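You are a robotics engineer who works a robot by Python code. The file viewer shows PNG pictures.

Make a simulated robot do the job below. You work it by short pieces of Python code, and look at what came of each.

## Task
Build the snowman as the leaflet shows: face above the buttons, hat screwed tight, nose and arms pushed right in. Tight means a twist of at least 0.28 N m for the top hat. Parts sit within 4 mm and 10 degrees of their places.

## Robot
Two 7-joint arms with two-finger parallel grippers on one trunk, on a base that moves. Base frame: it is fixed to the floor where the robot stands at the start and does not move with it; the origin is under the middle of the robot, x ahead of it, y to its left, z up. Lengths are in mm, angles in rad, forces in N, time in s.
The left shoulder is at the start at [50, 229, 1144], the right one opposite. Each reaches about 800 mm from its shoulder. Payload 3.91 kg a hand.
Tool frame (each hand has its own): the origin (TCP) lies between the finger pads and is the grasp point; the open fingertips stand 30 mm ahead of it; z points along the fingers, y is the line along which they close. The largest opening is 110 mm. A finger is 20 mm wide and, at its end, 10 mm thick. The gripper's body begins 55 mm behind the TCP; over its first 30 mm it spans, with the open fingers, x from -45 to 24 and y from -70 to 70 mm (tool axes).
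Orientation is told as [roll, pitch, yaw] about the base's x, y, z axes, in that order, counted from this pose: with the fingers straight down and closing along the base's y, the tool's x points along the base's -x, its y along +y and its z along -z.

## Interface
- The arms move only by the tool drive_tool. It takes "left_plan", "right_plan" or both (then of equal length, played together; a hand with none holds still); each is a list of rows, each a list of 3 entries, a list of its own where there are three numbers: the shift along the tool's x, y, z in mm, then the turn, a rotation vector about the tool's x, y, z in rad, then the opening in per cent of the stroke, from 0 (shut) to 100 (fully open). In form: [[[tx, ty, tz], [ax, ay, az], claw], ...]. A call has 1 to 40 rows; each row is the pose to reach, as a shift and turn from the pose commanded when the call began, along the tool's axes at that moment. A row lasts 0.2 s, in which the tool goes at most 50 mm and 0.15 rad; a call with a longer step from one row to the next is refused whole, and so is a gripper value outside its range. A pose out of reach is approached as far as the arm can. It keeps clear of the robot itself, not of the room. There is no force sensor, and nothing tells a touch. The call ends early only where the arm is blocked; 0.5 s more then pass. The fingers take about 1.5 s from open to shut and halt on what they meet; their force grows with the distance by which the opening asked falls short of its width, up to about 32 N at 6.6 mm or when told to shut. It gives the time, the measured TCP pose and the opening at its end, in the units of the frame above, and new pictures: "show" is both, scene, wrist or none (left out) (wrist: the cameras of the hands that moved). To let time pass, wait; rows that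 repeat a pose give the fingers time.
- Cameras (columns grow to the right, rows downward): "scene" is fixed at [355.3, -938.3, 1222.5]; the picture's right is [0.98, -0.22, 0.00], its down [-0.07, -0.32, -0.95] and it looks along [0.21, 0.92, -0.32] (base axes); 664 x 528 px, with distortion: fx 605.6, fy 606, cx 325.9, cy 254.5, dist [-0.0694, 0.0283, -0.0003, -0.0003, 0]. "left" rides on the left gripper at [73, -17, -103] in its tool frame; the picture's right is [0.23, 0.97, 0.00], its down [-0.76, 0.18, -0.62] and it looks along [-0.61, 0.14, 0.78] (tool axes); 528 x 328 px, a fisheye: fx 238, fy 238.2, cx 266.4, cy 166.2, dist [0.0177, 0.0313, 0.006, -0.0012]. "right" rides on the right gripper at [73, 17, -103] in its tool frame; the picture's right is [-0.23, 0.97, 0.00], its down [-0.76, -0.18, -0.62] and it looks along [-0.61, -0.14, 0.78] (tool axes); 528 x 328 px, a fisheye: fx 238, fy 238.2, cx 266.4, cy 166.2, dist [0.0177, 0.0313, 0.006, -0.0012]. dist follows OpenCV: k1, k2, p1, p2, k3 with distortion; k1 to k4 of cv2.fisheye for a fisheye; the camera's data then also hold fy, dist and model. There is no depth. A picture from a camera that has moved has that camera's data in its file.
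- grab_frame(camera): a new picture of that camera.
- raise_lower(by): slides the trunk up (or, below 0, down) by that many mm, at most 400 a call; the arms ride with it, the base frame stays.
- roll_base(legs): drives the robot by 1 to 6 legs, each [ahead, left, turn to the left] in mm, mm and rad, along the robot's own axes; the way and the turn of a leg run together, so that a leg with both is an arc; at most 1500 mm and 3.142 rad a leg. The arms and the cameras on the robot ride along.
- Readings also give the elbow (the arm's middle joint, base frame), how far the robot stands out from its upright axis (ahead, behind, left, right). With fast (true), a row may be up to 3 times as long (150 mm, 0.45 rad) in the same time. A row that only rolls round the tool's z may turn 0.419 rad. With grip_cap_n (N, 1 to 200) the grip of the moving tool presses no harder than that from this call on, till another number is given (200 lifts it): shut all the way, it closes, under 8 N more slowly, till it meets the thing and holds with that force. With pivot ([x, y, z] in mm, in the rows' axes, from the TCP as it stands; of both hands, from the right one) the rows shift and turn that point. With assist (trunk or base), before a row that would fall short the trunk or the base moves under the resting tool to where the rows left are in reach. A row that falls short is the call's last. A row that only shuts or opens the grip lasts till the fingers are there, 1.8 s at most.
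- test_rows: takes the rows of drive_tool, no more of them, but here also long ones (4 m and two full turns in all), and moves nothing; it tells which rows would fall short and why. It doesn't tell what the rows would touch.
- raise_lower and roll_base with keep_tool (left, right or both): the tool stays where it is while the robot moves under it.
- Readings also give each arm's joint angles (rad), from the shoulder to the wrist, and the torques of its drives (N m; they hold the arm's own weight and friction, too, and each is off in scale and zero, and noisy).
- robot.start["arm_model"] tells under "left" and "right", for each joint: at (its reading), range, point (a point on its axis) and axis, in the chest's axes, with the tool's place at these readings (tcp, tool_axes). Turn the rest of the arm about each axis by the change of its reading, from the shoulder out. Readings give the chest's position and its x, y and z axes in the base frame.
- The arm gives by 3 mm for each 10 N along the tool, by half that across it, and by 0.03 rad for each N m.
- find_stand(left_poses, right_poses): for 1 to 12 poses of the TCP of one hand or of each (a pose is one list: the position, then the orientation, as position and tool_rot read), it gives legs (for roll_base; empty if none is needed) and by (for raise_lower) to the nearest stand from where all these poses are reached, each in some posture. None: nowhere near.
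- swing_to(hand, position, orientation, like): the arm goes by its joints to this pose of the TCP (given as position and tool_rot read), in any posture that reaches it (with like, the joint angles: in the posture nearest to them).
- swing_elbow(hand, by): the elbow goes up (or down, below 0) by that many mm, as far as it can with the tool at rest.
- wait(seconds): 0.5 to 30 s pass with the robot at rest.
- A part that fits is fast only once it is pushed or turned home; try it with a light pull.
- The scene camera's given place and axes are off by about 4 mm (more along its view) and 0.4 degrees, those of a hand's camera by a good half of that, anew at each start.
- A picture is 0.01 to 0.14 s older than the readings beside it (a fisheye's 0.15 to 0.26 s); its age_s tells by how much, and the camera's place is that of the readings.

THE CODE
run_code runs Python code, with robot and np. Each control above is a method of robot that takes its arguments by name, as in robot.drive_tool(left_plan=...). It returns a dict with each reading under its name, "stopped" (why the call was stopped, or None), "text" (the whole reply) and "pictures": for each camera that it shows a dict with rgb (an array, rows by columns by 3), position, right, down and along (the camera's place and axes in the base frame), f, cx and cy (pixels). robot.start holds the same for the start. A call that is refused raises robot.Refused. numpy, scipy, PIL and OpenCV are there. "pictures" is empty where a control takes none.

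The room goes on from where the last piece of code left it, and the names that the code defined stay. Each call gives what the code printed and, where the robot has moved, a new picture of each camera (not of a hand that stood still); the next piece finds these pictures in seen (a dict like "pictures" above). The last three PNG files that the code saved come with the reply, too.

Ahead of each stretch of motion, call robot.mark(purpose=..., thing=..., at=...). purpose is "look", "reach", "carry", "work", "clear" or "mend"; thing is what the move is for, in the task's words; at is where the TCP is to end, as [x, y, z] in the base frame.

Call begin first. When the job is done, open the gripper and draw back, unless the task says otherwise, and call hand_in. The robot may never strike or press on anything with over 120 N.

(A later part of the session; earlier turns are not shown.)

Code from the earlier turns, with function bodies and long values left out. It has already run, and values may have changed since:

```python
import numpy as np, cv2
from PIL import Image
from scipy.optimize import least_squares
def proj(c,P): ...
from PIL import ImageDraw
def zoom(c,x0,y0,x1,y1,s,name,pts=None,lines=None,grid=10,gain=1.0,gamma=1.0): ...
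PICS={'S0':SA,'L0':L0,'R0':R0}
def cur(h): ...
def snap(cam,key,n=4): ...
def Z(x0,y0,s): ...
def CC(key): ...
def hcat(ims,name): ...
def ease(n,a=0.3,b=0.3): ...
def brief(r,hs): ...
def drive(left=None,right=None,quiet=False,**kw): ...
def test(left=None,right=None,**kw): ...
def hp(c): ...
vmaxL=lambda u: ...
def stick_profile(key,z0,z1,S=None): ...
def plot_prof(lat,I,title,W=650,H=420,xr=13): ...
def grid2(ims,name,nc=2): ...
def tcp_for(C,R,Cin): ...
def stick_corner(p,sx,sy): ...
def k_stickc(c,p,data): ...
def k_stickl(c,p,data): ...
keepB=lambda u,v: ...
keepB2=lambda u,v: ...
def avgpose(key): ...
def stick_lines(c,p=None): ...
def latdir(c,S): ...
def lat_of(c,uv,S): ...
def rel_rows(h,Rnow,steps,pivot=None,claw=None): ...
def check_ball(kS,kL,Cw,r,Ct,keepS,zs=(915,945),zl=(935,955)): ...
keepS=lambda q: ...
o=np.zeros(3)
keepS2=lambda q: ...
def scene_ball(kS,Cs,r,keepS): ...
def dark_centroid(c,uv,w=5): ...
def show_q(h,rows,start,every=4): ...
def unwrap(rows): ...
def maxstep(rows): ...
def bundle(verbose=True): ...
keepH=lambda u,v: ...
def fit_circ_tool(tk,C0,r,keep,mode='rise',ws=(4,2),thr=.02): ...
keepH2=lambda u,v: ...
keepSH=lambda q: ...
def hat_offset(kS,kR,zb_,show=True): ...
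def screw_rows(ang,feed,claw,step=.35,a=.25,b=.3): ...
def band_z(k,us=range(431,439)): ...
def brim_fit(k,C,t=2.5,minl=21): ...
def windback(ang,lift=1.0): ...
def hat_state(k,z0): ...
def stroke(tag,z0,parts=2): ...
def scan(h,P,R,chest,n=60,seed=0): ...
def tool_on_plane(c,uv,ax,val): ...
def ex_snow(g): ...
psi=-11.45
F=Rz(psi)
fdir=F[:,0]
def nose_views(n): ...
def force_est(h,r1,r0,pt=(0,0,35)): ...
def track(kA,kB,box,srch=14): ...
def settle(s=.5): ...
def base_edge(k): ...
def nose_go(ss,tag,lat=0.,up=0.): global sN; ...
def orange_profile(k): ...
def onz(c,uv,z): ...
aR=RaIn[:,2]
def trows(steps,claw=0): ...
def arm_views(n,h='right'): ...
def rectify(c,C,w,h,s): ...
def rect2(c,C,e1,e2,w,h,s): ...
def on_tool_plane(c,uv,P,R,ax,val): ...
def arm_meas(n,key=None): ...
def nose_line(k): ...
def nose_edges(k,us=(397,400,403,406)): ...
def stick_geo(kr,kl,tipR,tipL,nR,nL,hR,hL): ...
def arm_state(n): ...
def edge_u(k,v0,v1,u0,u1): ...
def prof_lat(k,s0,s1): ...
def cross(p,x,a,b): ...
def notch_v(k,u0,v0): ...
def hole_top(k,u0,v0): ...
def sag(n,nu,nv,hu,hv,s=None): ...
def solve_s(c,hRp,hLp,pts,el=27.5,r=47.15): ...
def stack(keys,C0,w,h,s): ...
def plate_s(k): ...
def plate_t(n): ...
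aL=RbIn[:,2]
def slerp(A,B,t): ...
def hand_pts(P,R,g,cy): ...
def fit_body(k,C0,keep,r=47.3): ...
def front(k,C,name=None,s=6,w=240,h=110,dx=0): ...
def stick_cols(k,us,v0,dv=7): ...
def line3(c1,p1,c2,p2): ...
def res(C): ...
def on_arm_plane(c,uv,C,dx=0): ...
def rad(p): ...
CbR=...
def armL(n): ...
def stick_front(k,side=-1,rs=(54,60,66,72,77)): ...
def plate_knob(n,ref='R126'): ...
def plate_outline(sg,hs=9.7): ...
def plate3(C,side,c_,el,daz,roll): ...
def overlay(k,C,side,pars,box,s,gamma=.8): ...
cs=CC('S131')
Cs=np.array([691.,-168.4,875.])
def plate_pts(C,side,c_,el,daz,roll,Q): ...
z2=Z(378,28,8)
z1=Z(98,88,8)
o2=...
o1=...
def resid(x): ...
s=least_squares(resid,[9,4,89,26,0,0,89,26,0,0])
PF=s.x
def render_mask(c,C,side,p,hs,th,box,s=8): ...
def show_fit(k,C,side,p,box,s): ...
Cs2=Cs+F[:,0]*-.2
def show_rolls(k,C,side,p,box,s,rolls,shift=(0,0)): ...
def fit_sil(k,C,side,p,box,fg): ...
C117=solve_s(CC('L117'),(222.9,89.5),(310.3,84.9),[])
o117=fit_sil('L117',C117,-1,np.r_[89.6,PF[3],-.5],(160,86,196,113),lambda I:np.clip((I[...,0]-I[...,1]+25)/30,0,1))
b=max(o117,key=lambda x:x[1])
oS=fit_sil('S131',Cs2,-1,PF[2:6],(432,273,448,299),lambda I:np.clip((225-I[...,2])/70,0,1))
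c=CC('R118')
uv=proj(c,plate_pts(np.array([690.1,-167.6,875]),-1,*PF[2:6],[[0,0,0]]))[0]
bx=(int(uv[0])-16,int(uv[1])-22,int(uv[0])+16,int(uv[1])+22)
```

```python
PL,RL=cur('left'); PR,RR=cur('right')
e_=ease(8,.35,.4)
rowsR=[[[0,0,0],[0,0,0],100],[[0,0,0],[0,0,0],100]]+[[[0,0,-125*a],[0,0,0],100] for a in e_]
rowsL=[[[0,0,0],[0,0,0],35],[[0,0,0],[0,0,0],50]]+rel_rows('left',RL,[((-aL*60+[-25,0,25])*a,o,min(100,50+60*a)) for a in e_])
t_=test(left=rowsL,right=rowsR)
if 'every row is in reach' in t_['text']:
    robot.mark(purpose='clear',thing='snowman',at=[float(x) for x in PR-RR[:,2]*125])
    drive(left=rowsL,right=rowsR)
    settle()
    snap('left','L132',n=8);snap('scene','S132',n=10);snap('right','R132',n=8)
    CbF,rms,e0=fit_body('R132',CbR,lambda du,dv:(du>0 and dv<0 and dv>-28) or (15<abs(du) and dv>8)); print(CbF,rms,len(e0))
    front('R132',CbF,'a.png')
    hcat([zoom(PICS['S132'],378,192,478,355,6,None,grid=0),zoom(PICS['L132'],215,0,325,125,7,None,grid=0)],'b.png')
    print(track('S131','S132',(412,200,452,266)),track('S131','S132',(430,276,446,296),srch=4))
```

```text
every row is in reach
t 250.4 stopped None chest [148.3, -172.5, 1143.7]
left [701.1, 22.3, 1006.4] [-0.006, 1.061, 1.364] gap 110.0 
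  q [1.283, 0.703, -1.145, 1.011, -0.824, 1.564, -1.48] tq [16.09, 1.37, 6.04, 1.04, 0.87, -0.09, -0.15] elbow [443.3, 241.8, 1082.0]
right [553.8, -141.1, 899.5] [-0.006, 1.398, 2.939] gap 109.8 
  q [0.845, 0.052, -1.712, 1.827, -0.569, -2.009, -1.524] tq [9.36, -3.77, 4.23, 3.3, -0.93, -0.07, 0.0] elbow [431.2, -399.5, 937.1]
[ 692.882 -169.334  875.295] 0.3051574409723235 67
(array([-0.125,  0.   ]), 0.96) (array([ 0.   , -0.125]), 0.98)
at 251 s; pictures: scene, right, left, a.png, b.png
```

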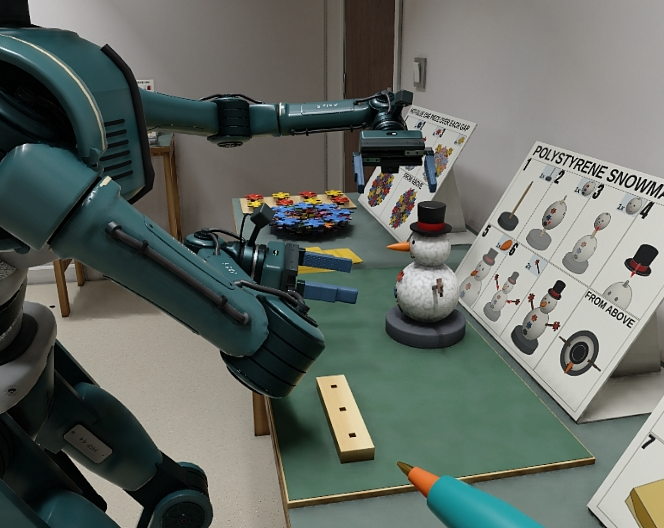

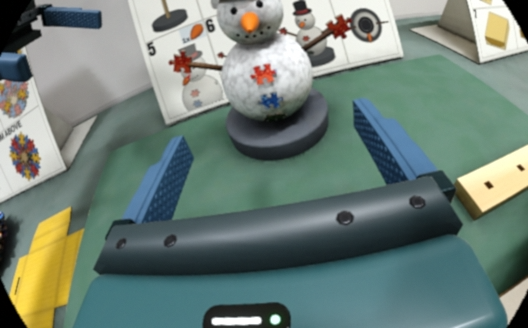

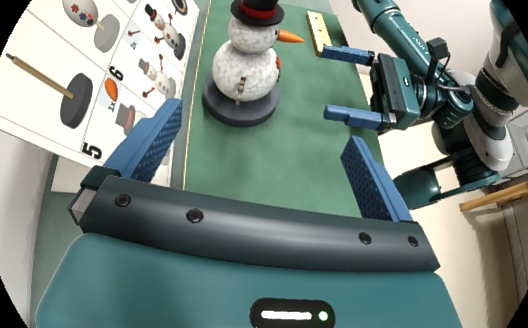

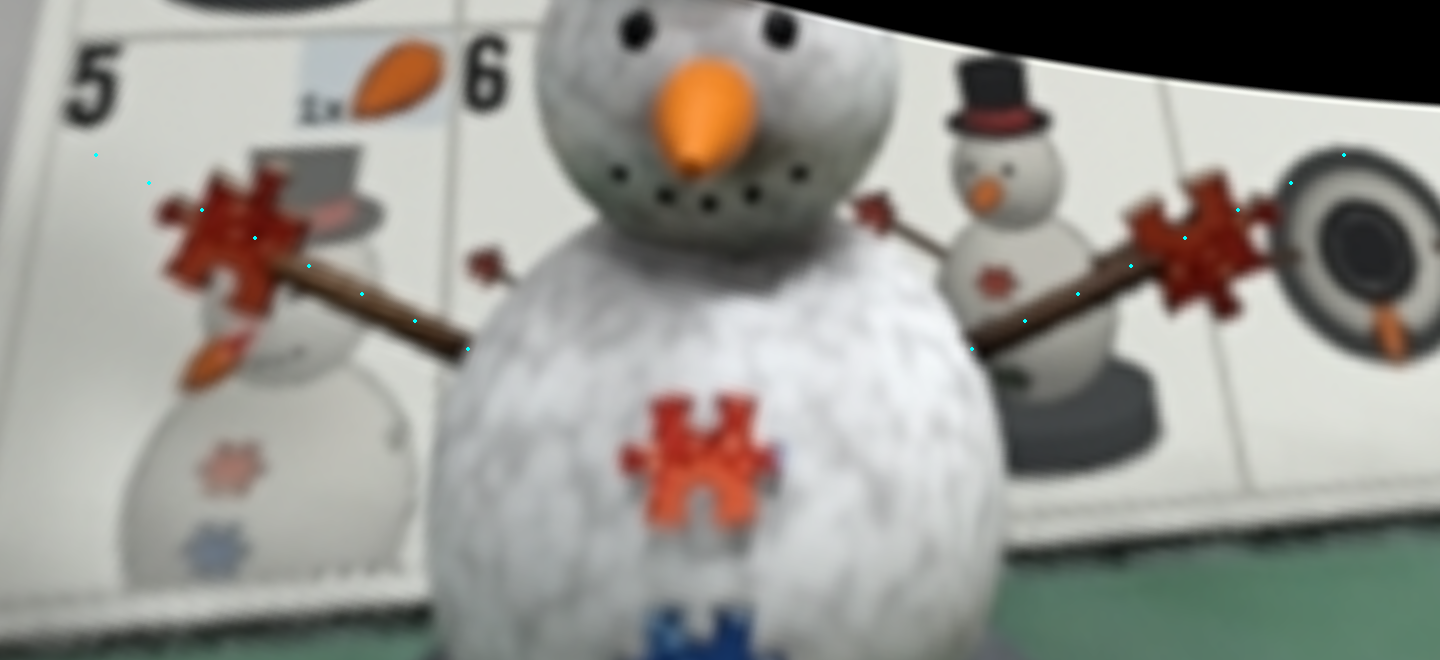

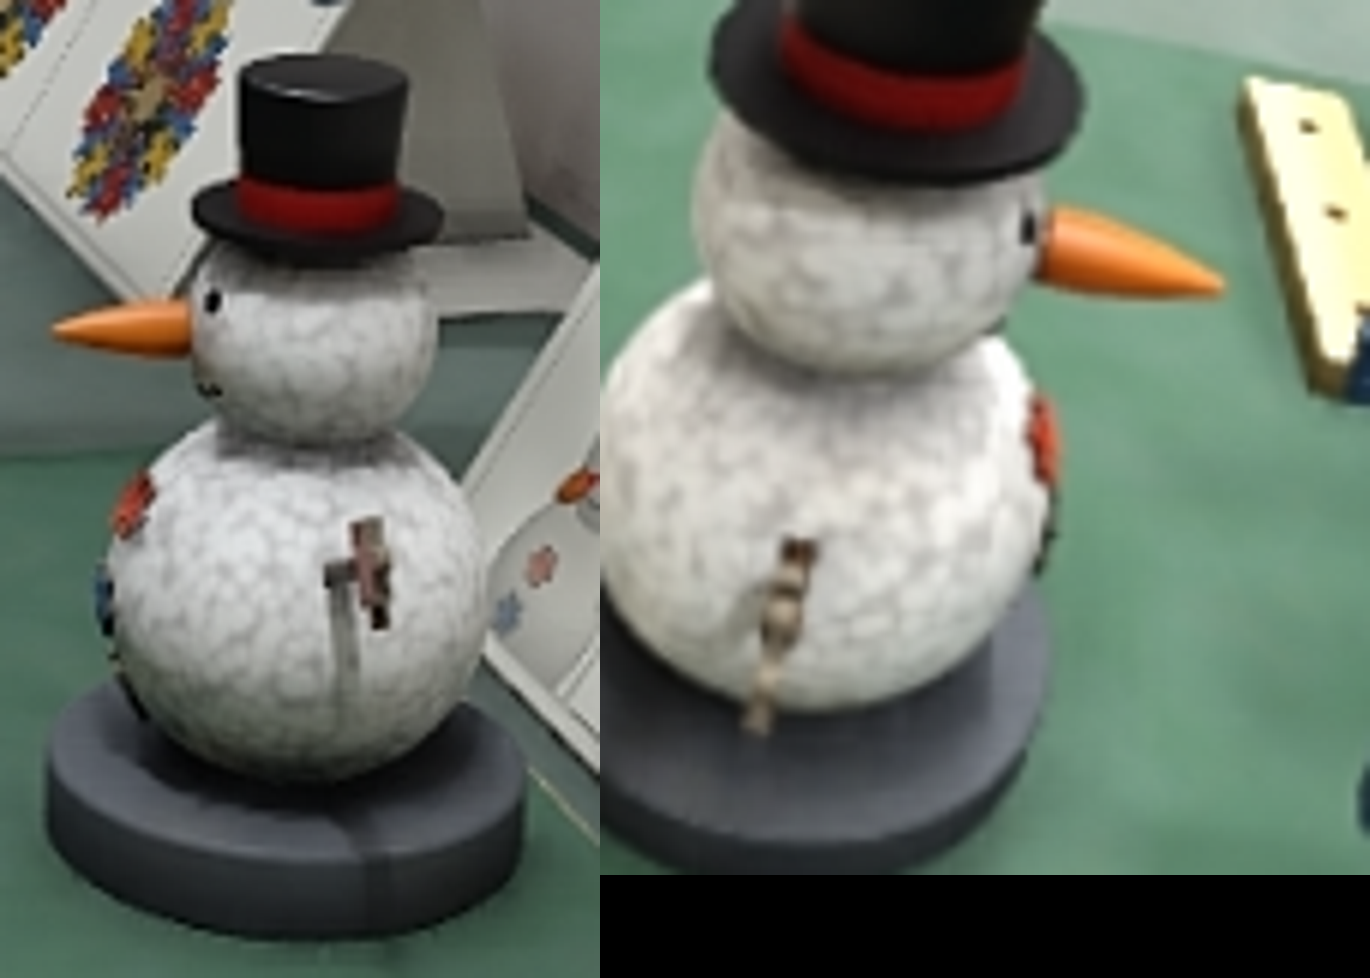

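```python
settle(5)
snap('right','R133',n=8); snap('scene','S133',n=10); snap('left','L133',n=8)
print('left plate',track('R132','R133',(168,48,196,76),srch=4),'right plate',track('R132','R133',(325,14,353,42),srch=4),'nose',track('R132','R133',(238,10,262,34),srch=4))
print('nose in scene',track('S132','S133',(384,238,414,256),srch=4),'nose vs head since seating',track('S74','S133',(384,240,408,254),srch=6)[0]-track('S74','S133',(412,236,450,262),srch=6)[0])
print('stand',track('S0','S133',(384,330,470,352))[0],'rack',track('S0','S133',(338,442,378,466))[0],'leaflet',track('S0','S133',(520,280,610,380))[0])
hcat([Image.fromarray(PICS['S0']['rgb']),Image.fromarray(PICS['S133']['rgb'])],'a.png')
zoom(PICS['R133'],150,0,390,170,5,'b.png',grid=0)
```

```text
left plate (array([0., 0.]), 1.0) right plate (array([0., 0.]), 1.0) nose (array([0., 0.]), 1.0)
nose in scene (array([0., 0.]), 1.0) nose vs head since seating [0.25 0.25]
stand [6.625 0.125] rack [-0.625 -1.125] leaflet [0. 0.]
at 256 s; pictures: scene, a.png, b.png
```

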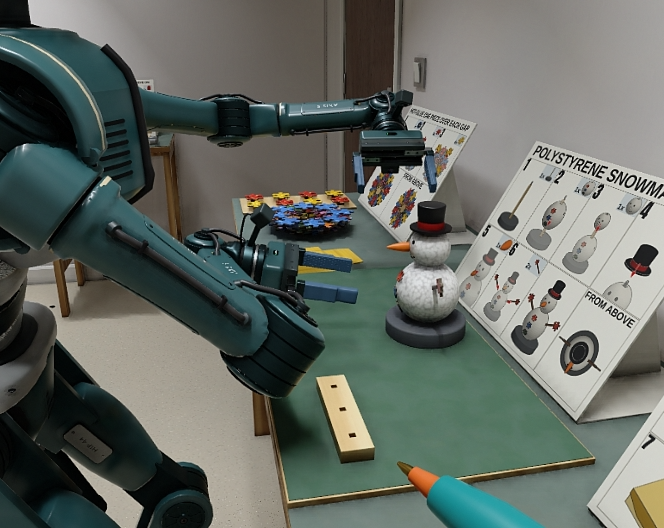

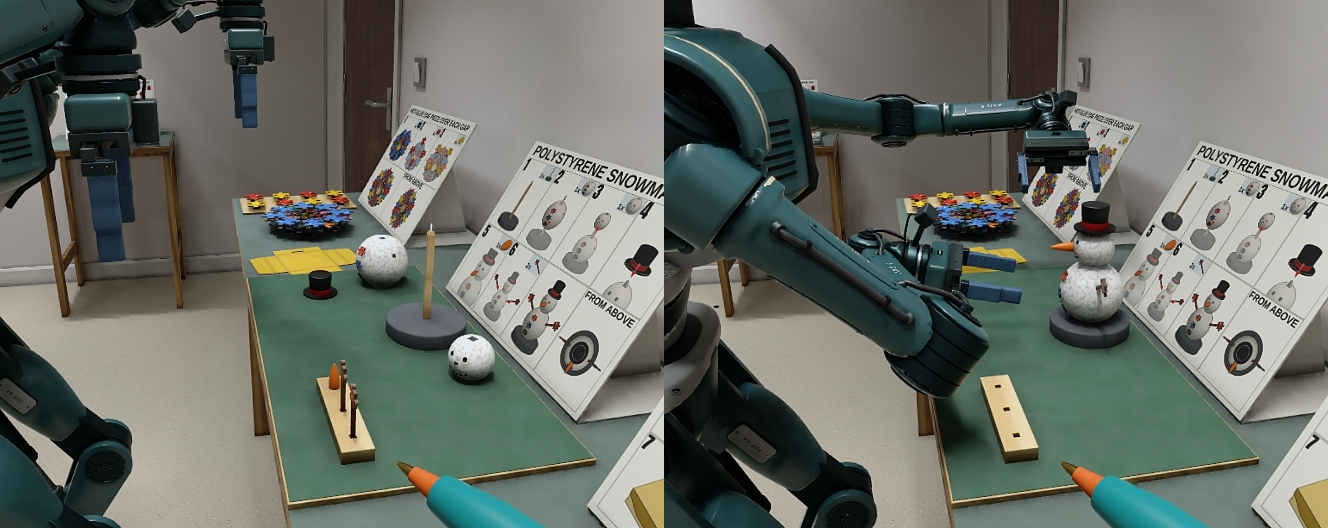

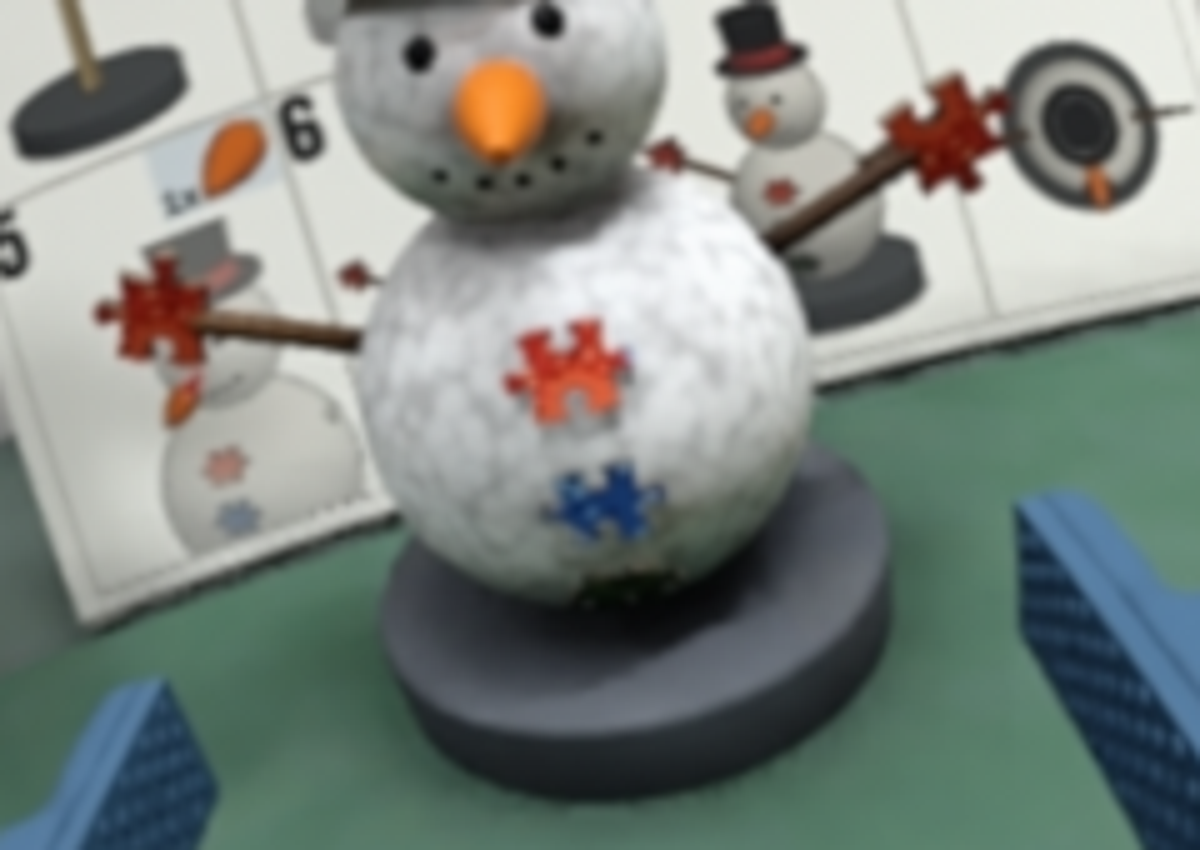

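Request:
hand_in()

```text
Handed in.
```

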